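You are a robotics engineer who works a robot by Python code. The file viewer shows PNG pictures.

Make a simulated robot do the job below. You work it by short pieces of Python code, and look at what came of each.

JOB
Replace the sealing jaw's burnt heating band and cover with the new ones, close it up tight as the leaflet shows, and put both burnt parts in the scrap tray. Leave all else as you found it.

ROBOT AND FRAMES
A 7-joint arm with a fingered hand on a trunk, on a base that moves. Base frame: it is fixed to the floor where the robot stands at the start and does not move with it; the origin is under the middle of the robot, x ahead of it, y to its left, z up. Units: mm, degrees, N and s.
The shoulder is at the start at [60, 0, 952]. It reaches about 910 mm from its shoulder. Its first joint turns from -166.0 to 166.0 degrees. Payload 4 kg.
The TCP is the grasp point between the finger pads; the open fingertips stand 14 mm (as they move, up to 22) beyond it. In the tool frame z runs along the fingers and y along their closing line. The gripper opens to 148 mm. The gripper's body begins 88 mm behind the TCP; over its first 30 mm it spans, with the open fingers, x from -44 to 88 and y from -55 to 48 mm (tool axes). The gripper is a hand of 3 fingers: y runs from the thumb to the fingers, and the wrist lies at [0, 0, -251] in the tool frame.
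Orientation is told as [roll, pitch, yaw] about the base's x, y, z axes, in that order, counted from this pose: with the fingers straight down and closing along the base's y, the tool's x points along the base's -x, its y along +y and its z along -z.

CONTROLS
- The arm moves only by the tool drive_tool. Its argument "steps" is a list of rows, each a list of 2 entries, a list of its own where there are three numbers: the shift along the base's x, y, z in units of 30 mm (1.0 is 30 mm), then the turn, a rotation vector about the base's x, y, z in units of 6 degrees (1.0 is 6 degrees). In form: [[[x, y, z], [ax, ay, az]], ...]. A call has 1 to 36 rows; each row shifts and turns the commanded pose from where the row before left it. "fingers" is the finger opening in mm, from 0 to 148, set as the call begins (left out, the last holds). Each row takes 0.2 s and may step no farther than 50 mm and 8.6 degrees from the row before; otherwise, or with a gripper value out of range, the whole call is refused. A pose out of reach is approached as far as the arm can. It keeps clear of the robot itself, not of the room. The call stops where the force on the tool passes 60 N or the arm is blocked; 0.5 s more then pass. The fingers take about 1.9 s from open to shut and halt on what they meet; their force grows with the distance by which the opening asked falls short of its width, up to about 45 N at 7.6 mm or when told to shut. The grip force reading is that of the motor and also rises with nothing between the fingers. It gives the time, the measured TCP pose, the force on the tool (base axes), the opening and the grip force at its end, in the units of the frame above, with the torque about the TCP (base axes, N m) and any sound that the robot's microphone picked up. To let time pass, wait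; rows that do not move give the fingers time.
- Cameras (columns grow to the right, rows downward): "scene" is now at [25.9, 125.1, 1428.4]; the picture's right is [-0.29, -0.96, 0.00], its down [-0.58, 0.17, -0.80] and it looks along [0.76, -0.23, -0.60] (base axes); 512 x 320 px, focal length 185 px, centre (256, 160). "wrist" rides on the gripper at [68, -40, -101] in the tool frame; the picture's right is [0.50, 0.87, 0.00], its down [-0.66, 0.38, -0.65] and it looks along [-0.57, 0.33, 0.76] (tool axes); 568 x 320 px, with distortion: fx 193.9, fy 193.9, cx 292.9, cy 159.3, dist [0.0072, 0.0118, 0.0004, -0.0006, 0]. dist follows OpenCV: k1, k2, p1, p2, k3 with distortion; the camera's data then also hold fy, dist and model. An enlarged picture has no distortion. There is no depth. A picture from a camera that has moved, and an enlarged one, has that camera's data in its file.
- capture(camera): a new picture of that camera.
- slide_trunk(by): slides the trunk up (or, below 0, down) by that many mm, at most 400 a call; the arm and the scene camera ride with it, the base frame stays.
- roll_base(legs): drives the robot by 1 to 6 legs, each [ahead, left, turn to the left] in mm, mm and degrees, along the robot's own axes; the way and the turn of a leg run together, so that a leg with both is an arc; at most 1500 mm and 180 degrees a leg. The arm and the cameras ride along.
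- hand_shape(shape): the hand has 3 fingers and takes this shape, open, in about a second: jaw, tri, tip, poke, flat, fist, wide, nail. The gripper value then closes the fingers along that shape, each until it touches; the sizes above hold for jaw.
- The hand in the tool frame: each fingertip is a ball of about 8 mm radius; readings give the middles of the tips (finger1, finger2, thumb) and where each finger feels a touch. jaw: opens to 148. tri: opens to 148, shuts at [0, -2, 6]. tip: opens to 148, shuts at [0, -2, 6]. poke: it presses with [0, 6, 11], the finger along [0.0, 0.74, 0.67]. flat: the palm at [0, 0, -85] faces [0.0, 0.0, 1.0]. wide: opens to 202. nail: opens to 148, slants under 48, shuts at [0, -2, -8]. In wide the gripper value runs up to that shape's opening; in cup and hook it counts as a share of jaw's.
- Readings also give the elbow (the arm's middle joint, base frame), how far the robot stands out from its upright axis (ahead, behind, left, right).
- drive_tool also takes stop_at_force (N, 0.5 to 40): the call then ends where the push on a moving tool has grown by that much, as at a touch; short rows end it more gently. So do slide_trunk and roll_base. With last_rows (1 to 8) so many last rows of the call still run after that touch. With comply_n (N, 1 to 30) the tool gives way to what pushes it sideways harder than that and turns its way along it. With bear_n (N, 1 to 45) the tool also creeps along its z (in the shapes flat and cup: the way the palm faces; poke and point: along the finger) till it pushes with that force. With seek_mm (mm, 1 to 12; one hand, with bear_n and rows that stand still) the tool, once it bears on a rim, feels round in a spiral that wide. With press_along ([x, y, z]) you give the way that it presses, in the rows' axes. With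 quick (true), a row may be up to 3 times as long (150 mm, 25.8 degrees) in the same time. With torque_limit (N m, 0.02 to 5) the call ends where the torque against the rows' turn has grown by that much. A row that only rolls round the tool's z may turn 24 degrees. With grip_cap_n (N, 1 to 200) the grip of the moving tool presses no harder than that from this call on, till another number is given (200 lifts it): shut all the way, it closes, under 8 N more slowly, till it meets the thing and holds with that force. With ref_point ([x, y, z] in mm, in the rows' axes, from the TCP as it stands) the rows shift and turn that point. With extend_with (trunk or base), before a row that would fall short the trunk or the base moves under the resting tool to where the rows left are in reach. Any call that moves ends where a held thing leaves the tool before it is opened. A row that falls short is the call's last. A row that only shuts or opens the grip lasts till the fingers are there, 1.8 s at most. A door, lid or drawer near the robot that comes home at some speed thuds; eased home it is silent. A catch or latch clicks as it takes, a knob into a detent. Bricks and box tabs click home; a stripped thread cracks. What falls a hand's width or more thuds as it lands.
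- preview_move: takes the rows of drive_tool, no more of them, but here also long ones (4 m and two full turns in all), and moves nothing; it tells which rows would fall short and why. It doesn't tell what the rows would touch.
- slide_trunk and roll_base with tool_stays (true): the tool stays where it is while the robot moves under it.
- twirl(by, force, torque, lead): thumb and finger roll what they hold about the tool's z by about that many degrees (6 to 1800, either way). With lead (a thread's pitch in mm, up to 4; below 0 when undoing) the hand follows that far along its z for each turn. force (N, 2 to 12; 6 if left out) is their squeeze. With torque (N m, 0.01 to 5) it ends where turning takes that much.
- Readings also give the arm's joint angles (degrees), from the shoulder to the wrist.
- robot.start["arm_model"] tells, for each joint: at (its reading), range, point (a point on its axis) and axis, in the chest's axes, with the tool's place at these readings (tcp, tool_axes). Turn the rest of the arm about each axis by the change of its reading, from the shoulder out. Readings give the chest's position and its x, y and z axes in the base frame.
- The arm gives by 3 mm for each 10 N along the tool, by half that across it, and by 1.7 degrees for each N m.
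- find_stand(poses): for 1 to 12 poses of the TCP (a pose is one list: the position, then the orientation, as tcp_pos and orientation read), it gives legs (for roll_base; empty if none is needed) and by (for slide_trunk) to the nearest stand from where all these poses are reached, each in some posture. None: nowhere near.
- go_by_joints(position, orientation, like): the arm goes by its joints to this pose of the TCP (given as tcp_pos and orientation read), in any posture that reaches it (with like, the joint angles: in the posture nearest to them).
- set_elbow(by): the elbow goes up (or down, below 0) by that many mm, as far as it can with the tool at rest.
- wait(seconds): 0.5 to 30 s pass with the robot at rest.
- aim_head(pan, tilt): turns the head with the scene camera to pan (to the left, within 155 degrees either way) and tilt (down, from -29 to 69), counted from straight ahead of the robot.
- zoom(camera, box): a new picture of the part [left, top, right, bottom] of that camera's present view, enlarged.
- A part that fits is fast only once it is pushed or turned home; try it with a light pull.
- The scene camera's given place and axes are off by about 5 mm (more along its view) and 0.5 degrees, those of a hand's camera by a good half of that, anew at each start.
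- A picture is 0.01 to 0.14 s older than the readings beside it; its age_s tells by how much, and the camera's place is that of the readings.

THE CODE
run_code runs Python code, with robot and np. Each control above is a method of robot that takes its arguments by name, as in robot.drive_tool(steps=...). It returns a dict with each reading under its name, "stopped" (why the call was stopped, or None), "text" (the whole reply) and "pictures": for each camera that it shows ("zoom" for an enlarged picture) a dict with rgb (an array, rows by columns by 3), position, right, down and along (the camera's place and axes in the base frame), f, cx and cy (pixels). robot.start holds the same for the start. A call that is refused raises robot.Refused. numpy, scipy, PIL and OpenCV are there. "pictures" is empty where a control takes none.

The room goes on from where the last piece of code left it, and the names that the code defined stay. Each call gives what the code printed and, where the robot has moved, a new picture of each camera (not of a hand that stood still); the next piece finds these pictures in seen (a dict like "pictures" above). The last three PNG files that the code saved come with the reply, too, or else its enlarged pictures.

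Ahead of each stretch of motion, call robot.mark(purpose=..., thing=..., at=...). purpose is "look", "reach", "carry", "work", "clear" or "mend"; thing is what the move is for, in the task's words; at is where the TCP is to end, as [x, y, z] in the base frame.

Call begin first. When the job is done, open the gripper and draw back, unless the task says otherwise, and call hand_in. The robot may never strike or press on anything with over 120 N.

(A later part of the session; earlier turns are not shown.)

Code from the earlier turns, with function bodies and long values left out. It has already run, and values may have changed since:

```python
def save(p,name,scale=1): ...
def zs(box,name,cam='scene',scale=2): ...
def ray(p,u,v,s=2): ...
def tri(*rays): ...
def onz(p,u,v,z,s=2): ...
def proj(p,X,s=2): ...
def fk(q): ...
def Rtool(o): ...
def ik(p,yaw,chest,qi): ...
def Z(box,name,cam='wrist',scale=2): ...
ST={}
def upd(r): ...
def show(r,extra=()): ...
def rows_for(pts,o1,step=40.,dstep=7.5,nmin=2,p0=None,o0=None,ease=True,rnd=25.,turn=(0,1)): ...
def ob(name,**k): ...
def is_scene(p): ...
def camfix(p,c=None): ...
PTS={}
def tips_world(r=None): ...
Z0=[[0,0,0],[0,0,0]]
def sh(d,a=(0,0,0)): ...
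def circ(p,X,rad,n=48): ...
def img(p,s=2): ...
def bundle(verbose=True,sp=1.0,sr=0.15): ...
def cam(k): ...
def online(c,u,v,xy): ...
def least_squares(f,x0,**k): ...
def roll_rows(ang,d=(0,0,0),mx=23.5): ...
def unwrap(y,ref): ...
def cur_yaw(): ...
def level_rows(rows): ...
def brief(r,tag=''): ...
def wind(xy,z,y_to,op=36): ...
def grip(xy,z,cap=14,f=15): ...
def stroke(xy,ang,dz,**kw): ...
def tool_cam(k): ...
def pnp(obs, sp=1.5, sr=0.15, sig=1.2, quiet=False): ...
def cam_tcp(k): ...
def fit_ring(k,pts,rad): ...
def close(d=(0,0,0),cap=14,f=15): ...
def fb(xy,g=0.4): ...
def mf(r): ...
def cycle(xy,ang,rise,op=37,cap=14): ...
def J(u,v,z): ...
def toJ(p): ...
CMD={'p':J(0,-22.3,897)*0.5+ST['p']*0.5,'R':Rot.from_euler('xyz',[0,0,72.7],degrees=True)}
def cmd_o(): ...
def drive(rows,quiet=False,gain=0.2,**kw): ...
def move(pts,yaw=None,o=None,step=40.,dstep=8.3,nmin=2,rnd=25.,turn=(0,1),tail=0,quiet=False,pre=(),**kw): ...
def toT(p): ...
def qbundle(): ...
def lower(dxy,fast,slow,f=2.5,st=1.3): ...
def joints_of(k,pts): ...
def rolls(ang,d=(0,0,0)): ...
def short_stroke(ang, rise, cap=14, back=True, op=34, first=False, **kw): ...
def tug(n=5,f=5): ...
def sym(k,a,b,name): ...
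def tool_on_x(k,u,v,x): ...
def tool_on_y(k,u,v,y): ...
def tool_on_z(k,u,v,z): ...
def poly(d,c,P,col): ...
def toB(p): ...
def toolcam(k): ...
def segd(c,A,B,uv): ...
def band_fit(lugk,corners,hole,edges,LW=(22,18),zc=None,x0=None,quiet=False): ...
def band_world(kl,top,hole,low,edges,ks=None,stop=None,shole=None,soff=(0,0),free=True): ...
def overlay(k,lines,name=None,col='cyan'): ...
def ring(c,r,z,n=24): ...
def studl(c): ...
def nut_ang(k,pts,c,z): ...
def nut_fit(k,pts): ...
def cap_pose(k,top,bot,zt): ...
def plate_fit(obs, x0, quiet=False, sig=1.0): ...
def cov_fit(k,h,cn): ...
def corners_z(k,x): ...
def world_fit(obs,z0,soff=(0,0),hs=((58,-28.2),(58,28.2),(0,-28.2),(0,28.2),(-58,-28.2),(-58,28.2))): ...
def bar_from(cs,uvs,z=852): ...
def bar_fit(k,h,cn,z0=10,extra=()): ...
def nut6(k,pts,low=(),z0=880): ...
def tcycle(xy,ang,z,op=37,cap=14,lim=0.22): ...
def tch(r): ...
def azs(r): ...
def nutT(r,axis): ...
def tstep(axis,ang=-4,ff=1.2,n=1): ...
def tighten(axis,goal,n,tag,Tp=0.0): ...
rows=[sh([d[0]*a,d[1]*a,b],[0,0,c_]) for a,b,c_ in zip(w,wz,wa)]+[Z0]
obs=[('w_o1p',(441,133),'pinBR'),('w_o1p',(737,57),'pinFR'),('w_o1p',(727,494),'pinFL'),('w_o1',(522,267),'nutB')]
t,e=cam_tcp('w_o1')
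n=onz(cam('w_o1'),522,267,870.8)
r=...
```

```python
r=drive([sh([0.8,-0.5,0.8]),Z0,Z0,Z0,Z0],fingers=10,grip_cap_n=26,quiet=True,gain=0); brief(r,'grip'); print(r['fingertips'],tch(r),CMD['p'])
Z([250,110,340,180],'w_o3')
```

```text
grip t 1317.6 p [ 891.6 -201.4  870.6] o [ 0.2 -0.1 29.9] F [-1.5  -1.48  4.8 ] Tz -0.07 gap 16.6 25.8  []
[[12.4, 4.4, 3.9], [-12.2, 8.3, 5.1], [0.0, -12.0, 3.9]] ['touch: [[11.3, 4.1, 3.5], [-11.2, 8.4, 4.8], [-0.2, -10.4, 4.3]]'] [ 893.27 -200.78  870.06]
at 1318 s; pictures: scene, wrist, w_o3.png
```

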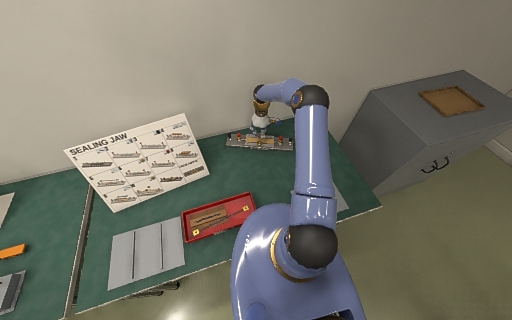

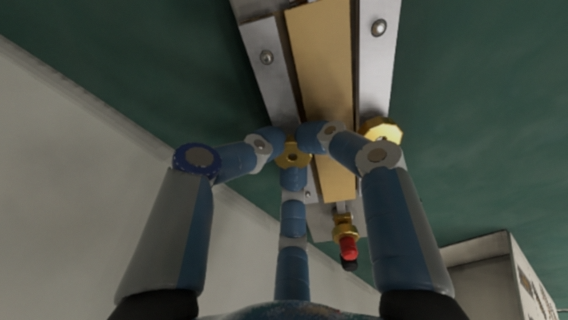

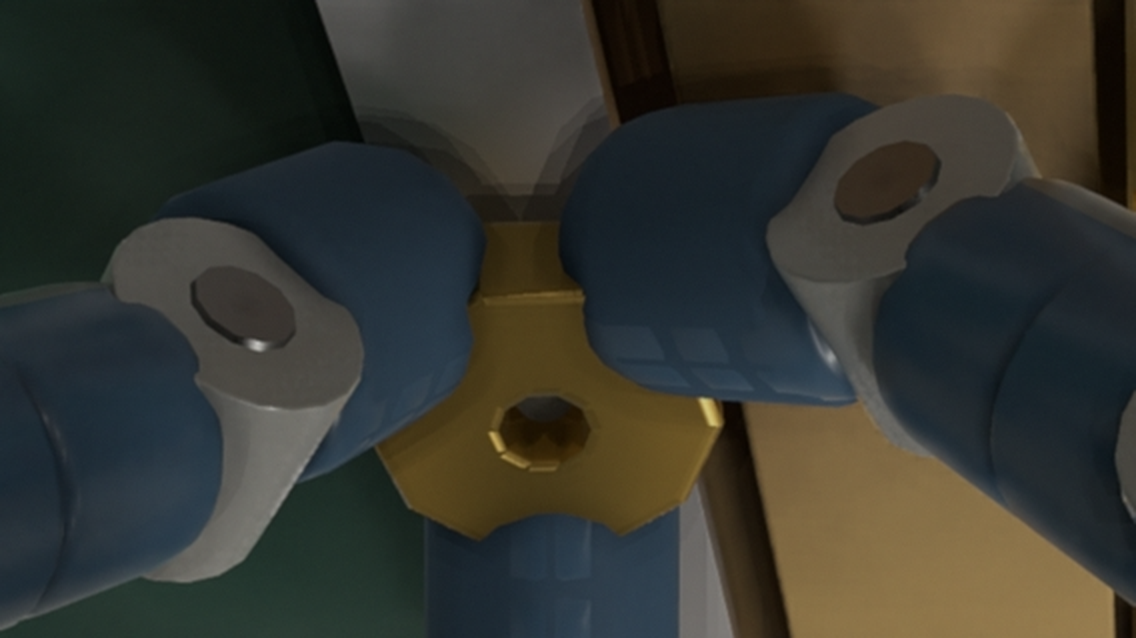

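```python
robot.mark(purpose='work',thing='back clamp nut',at=[892,-200.2,871])
axB=np.array([892.0,-200.2])
r=tstep(axB,n=2,ff=1.2); Z([250,110,340,180],'w_o4')
f=np.array(r['fingertips'])
if f[:,2].min()>1.5 and np.linalg.norm(ST['p'][:2]-axB)<3.5:
    r=tighten(axB,0.45,3,'w_o5',nutT(r,axB))
```

```text
step t 1318.5 p [ 891.1 -201.2  870.7] o [ 0.2 -0.5 21.9] F [ 4.09 -2.01  0.13] Tz 0.1 gap 16.2 26.3  []
   T nut 0.11 [ 15. 138. -90.] [[11.9, 3.3, 4.0], [-11.5, 10.2, 5.5], [0.0, -12.0, 3.9]]
step t 1319.6 p [ 891.9 -201.2  869.3] o [ 0.3 -0.3 14.1] F [ 2.27 -2.17 -0.12] Tz 0.22 gap 15.9 25.9  []
   T nut 0.22 [ 12. 133. -90.] [[11.6, 2.4, 4.7], [-9.9, 10.6, 4.7], [0.0, -12.0, 3.9]]
step t 1320.5 p [ 890.4 -201.4  870.4] o [ 0.3 -0.6  6.6] F [ 1.68 -1.64 -0.26] Tz 0.35 gap 15.8 25.9  []
   T nut 0.35 [ 12. 133. -90.] [[11.6, 2.4, 4.7], [-9.9, 10.6, 4.7], [0.0, -12.0, 3.9]]
step t 1321.6 p [ 890.  -201.3  870.6] o [0.4 0.  2.9] F [-0.37 -0.88  0.05] Tz 0.44 gap 15.1 26.2  []
   T nut 0.44 [ 16. 139. -90.] [[11.2, 3.3, 4.0], [-12.5, 10.7, 5.2], [0.0, -12.0, 3.9]]
at 1322 s; pictures: scene, wrist, w_o5_0.png, w_o5_1.png, w_o5_2.png
```

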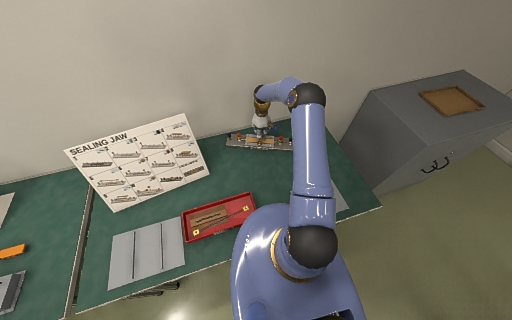

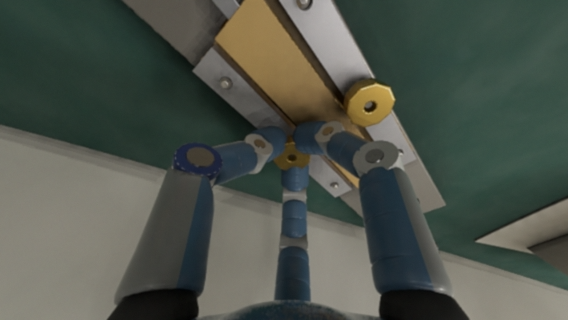

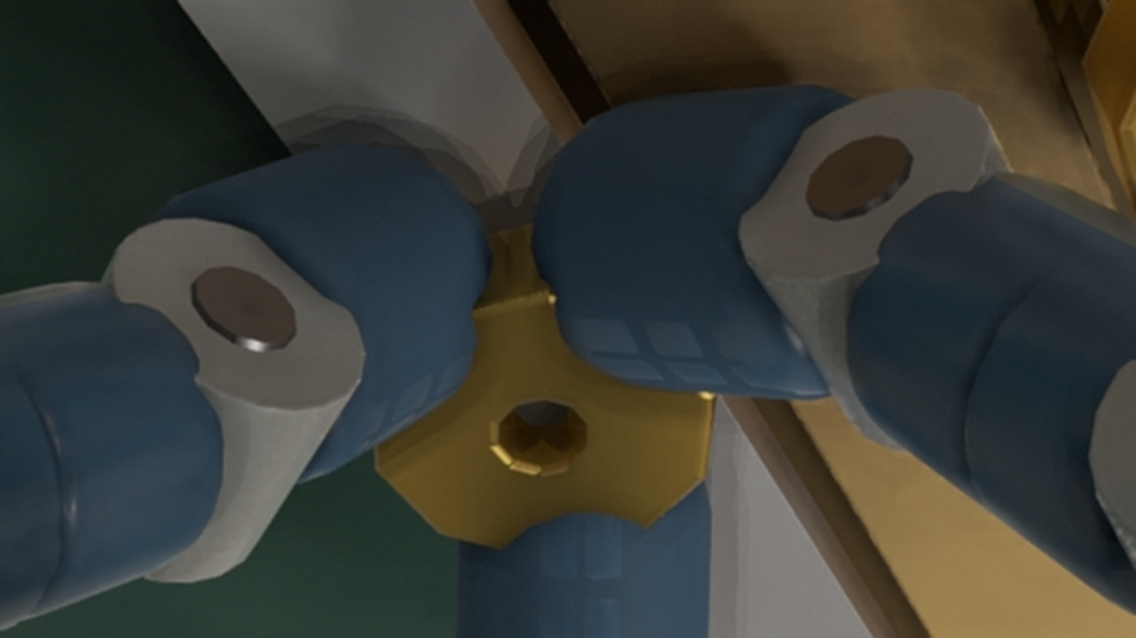

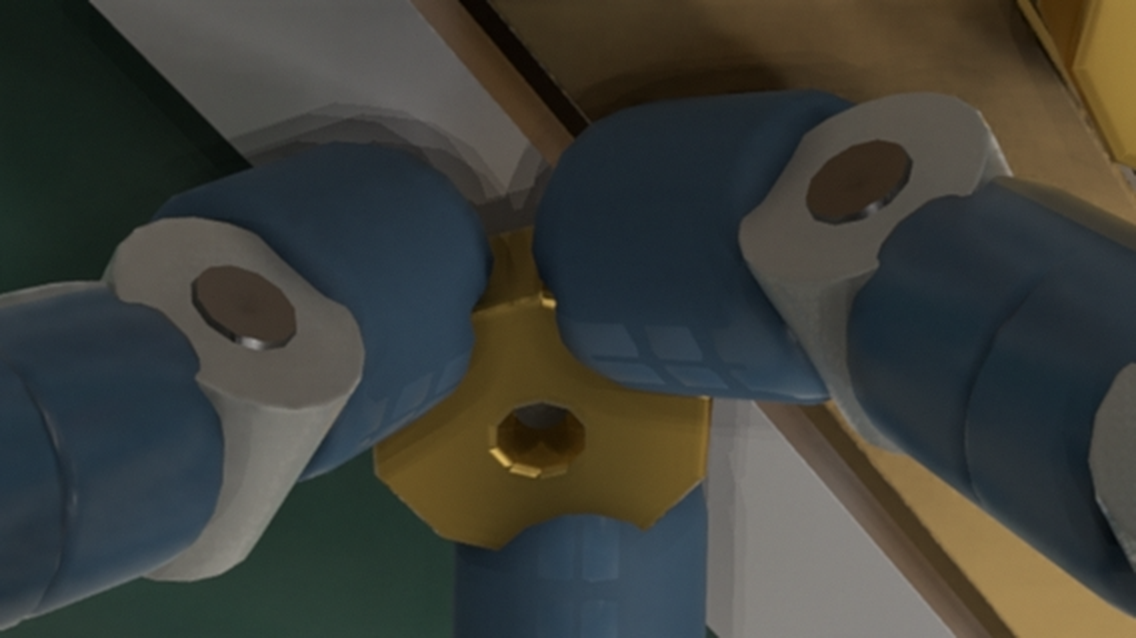

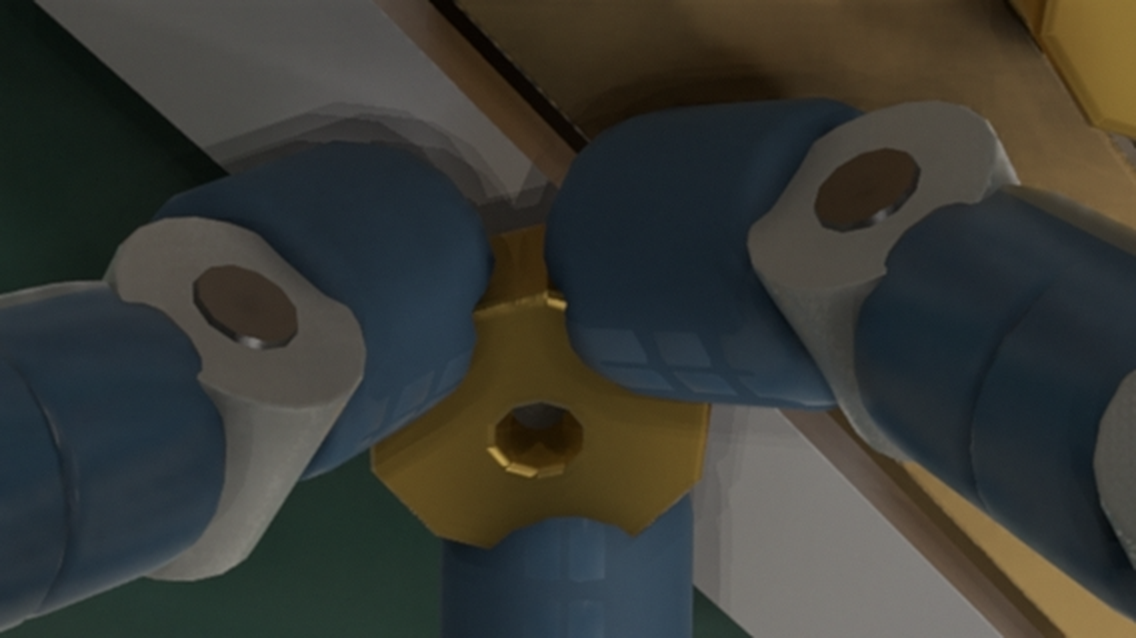

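```python
print(ST['r']['text'])
import linecache
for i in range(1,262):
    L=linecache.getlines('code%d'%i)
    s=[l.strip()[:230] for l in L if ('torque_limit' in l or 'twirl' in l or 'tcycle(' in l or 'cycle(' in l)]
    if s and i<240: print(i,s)
```

```text
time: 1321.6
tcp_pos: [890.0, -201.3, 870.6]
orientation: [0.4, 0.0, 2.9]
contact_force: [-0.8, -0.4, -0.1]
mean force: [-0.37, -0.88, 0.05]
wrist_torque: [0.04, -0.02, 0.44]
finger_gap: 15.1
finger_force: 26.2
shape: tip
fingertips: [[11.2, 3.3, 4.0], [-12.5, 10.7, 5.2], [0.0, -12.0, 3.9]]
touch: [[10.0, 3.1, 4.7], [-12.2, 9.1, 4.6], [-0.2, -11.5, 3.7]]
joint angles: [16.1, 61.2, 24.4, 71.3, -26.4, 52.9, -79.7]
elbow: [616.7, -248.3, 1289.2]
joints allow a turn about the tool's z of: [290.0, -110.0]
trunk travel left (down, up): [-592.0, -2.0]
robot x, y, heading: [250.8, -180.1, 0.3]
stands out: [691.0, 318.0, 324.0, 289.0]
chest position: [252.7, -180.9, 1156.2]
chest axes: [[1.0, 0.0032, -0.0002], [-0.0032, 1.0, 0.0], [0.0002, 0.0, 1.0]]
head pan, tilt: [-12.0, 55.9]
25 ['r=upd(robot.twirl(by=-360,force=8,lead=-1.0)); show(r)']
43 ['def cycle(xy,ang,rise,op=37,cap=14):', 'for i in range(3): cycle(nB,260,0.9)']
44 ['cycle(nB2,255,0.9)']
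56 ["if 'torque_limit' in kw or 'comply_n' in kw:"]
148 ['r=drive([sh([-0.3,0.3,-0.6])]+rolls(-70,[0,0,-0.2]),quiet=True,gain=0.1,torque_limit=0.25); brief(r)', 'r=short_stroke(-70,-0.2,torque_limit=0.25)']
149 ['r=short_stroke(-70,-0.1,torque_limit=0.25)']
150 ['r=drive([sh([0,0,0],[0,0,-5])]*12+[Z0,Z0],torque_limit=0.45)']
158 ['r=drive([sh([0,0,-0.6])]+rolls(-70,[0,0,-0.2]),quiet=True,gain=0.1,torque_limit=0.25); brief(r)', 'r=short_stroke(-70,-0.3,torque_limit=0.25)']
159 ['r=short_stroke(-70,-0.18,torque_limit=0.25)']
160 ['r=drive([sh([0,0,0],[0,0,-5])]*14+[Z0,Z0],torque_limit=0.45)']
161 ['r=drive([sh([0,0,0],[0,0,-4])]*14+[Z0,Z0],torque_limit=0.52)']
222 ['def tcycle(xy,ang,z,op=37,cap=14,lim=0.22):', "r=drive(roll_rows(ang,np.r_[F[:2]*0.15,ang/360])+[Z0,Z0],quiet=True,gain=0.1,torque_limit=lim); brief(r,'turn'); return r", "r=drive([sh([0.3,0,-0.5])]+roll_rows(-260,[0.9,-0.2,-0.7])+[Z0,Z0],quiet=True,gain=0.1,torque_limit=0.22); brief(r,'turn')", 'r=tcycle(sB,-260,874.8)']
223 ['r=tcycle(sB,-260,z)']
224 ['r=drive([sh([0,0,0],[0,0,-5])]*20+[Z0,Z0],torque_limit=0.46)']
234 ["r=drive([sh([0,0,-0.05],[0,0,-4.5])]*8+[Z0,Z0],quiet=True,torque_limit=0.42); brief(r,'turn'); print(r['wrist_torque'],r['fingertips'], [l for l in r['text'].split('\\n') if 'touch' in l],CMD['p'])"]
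at 1322 s; pictures: none, as the robot has not moved
```

```python
r=tstep(axB,ang=-4,ff=0.2,n=1); print(tch(r)); Z([250,110,340,180],'w_o6')
```

```text
step t 1322.7 p [ 890.5 -201.9  870.9] o [ 0.1 -0.1 -1.4] F [-0.71  2.13  0.05] Tz 0.42 gap 14.9 25.8  []
   T nut 0.42 [ 21. 142. -90.] [[11.9, 4.5, 4.1], [-12.6, 9.8, 5.7], [0.0, -12.0, 3.9]]
['touch: [[10.5, 3.6, 3.6], [-12.3, 8.6, 6.3], [0.1, -10.1, 3.5]]']
at 1323 s; pictures: scene, wrist, w_o6.png
```

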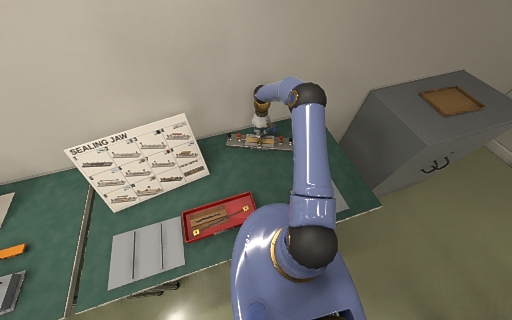

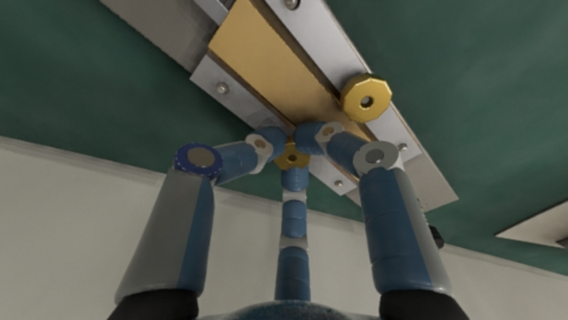

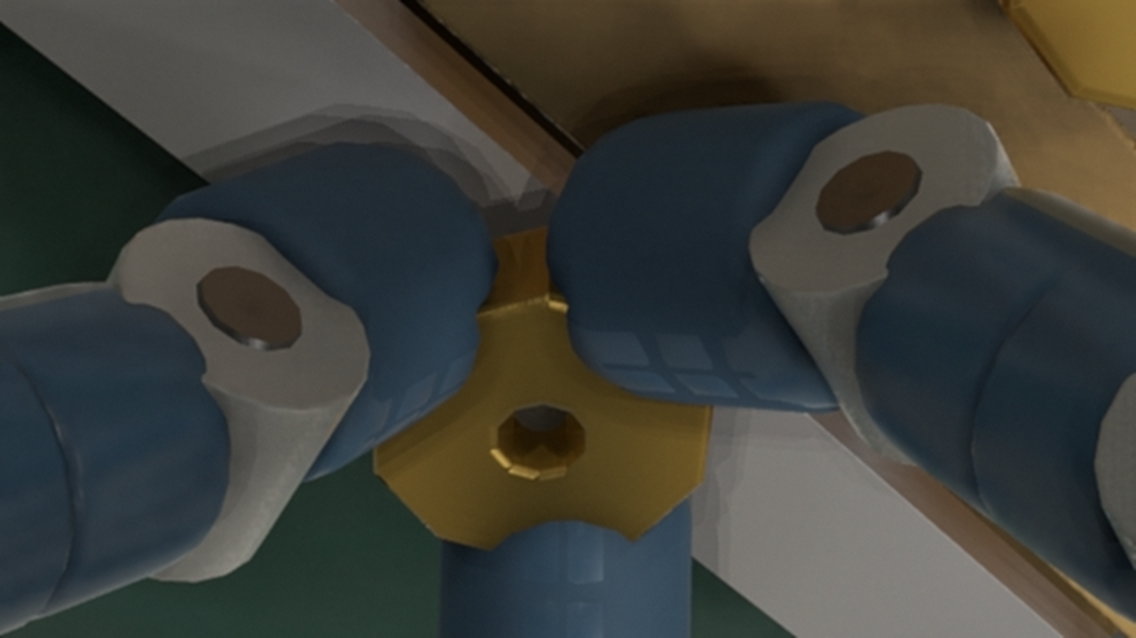

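```python
ph=np.radians(ST['o'][2]-100); dv=np.array([np.sin(ph),-np.cos(ph),0])
r=drive([sh(dv*0.12,[0,0,-2.5])]*8+[Z0,Z0],quiet=True,gain=0,torque_limit=0.09); brief(r,'turn'); print('T nut',nutT(r,axB),azs(r),r['fingertips'],tch(r))
Z([250,110,340,180],'w_o7')
```

```text
turn t 1325.2 p [ 890.7 -204.8  873.9] o [ -0.1  -0.1 -22.4] F [-3.45 -7.15  2.92] Tz 0.03 gap 10.5 1.7  []
T nut 0.0234249999999996 [ 13. 178. -90.] [[13.6, 3.2, 5.9], [-13.8, 0.6, 5.2], [-0.1, -11.5, 5.2]] []
at 1325 s; pictures: scene, wrist, w_o7.png
```

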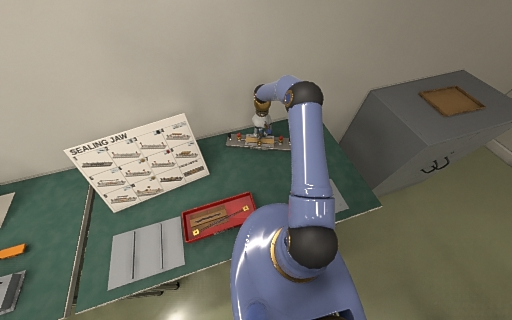

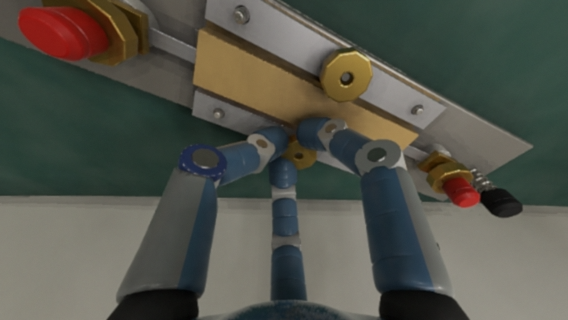

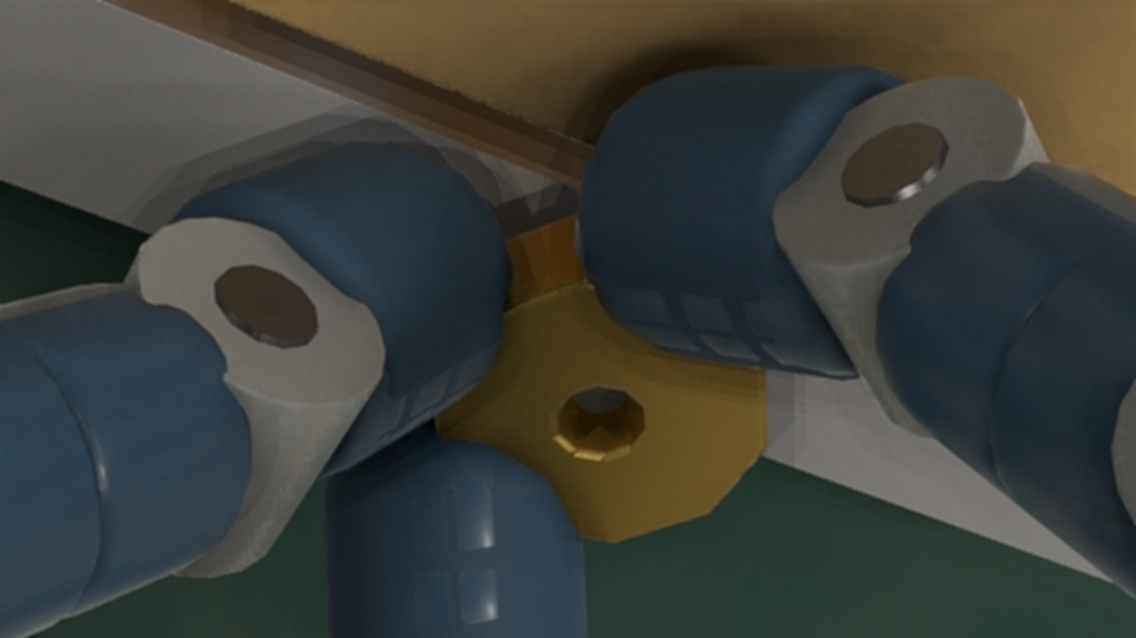

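```python
robot.mark(purpose='clear',thing='back clamp nut',at=[855,-205,990])
r=drive([sh([-0.8,-1.8,2.0]),sh([0,0,5]),sh([0,0,10]),sh([0,0,16])],fingers=40,grip_cap_n=14,quiet=True,gain=0); brief(r,'free')
r=move([[880,-203,950],[855,-205,990]],yaw=10,step=25,fingers=100,quiet=True); brief(r,'back')
Z([225,120,300,166],'s_p1','scene'); Z([100,0,480,214],'w_p1'); Z([170,180,270,250],'s_p2','scene')
```

```text
free t 1326.7 p [ 888.3 -203.9  904.3] o [  0.1  -0.1 -22.2] F [ 0.9  0.2 -0.4] Tz -0.01 gap 39.9 0.1  []
back t 1328.2 p [ 852.8 -204.9  989.5] o [-0.2 -0.4  9.8] F [-0.1  0.7  0. ] Tz -0.02 gap 98.4 0.1  []
at 1328 s; pictures: scene, wrist, s_p1.png, w_p1.png, s_p2.png
```

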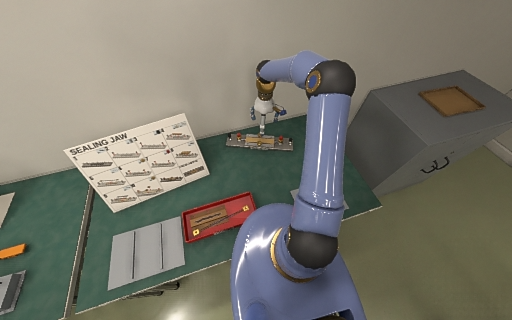

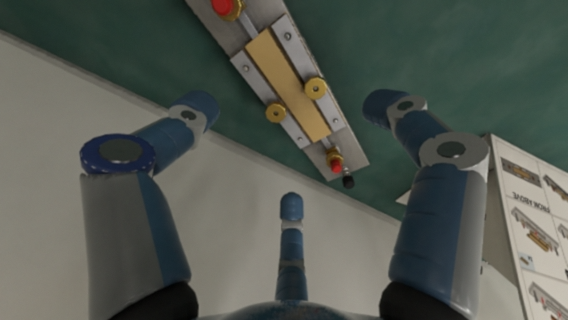

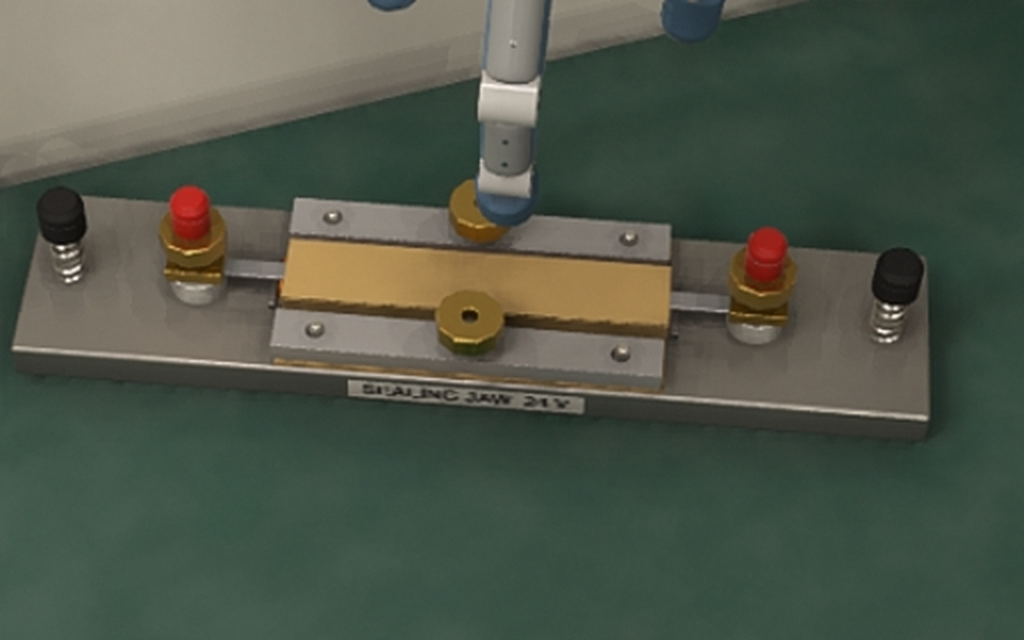

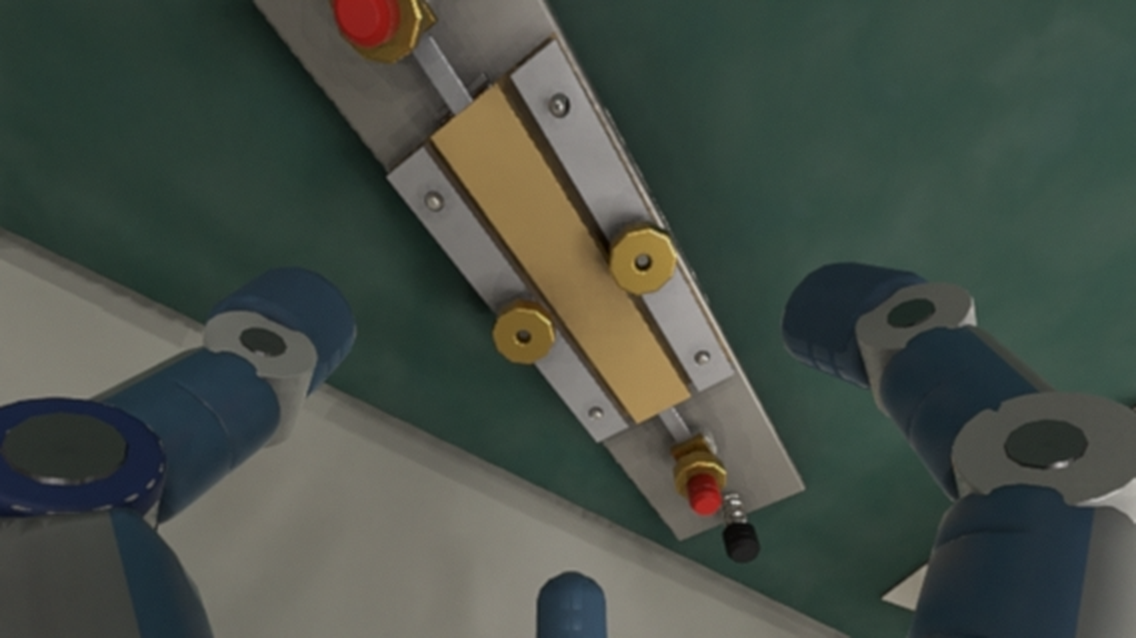

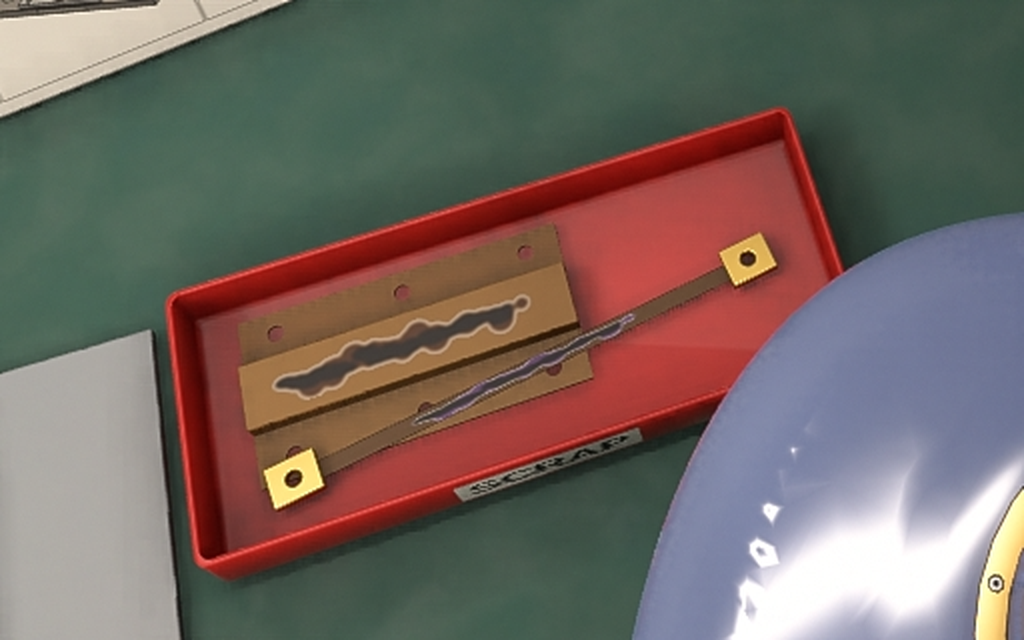

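```python
Z([255,70,345,135],'w_p2'); Z([250,130,272,148],'s_p3','scene'); Z([280,165,390,235],'s_p4','scene')
obs=[('w_p1',(433,202),'pinBR'),('w_p1',(557,105),'pinFR'),('w_p1',(703,360),'pinFL'),('w_p1',(597,414),'pinBL')]
pnp(obs); c=cam('w_p1'); cs=cam('s_p1')
off=np.mean([proj(cs,PTS[nm])-np.array(uv) for nm,uv in [('pinFL',(316,327)),('pinFR',(621,351)),('pinBL',(332,215)),('pinBR',(629,236))]],0)
print('front',tri(ray(cs,469.5+off[0]-0.5,316+off[1]-0.5),ray(c,643,262)),PTS['nutF'])
c2=cam('s_o1'); print('back',tri(ray(c2,481.5+off[0]-0.5,202.5+off[1]-0.5),ray(c,523.5,337)),PTS['nutB'])
```

```text
pose fix [-0.27  1.39  0.76] [ 0.06 -0.01  0.05] res [-0.1   0.18  0.15  0.15  0.65 -0.98 -0.4   0.94]
front (array([ 837.97, -182.73,  871.67]), [0.3, 0.3]) [ 838.02 -182.25  871.14]
back (array([ 891.19, -199.09,  872.4 ]), [0.3, 0.3]) [ 891.49 -199.    870.8 ]
at 1328 s; pictures: w_p2.png, s_p3.png, s_p4.png
```

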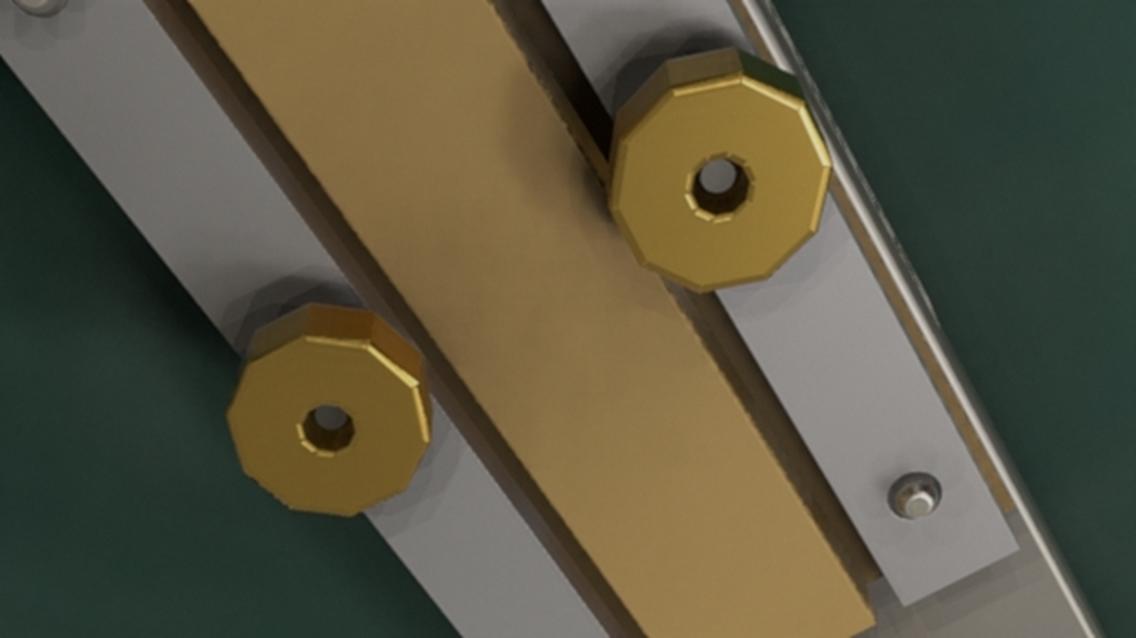

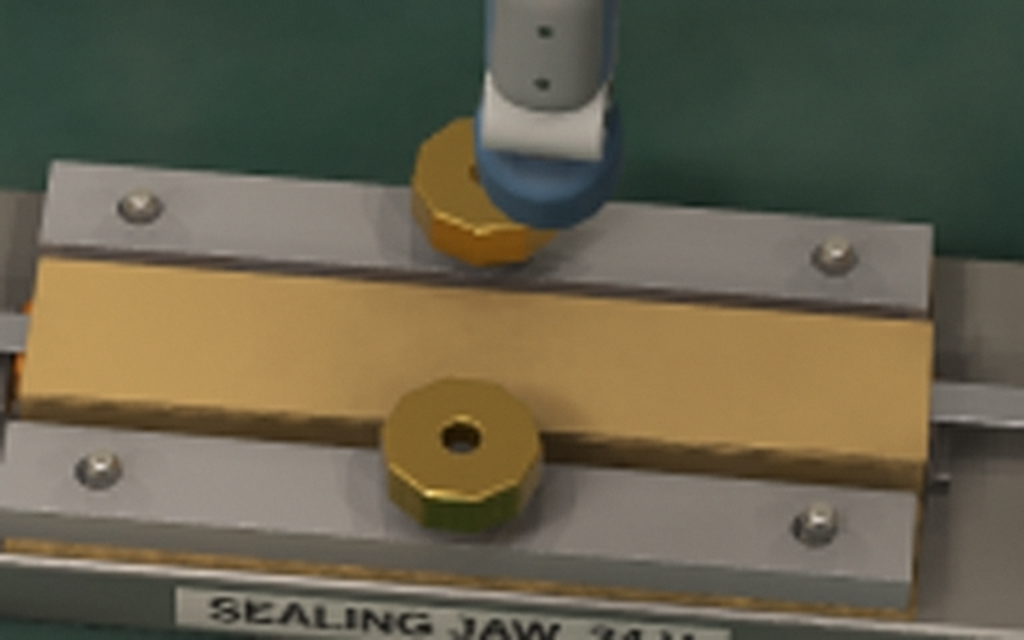

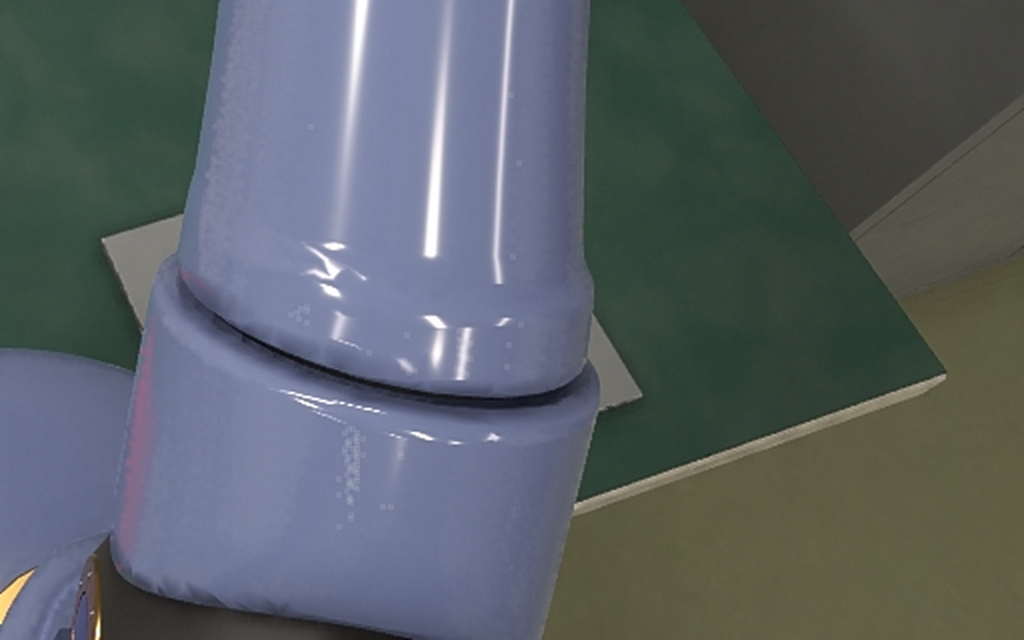

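View /workdir/runs/start0/s_jaw.png

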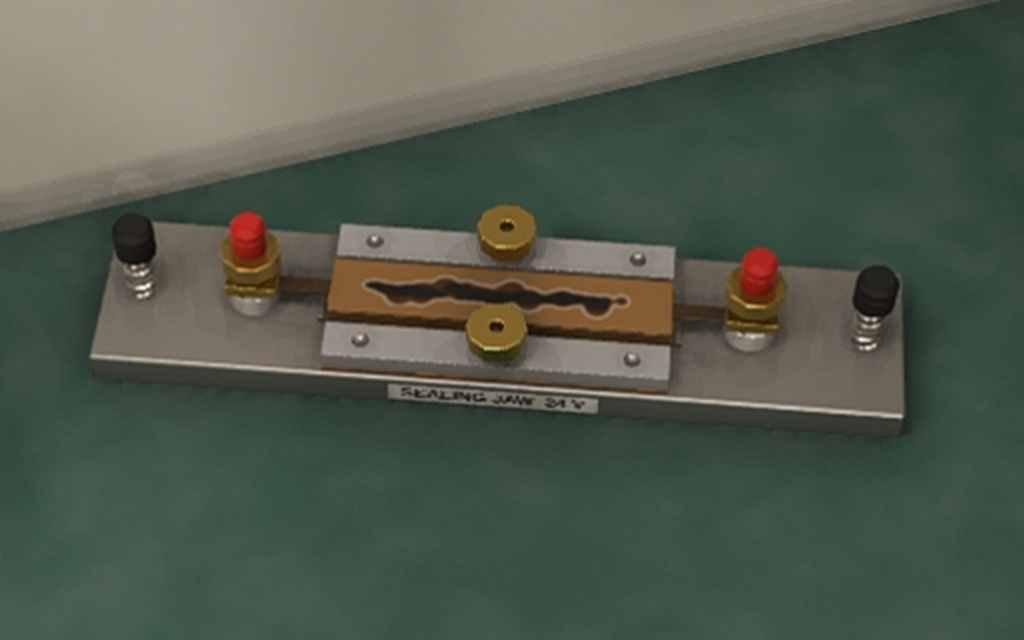

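Request:
hand_in()

```text
Handed in.
```

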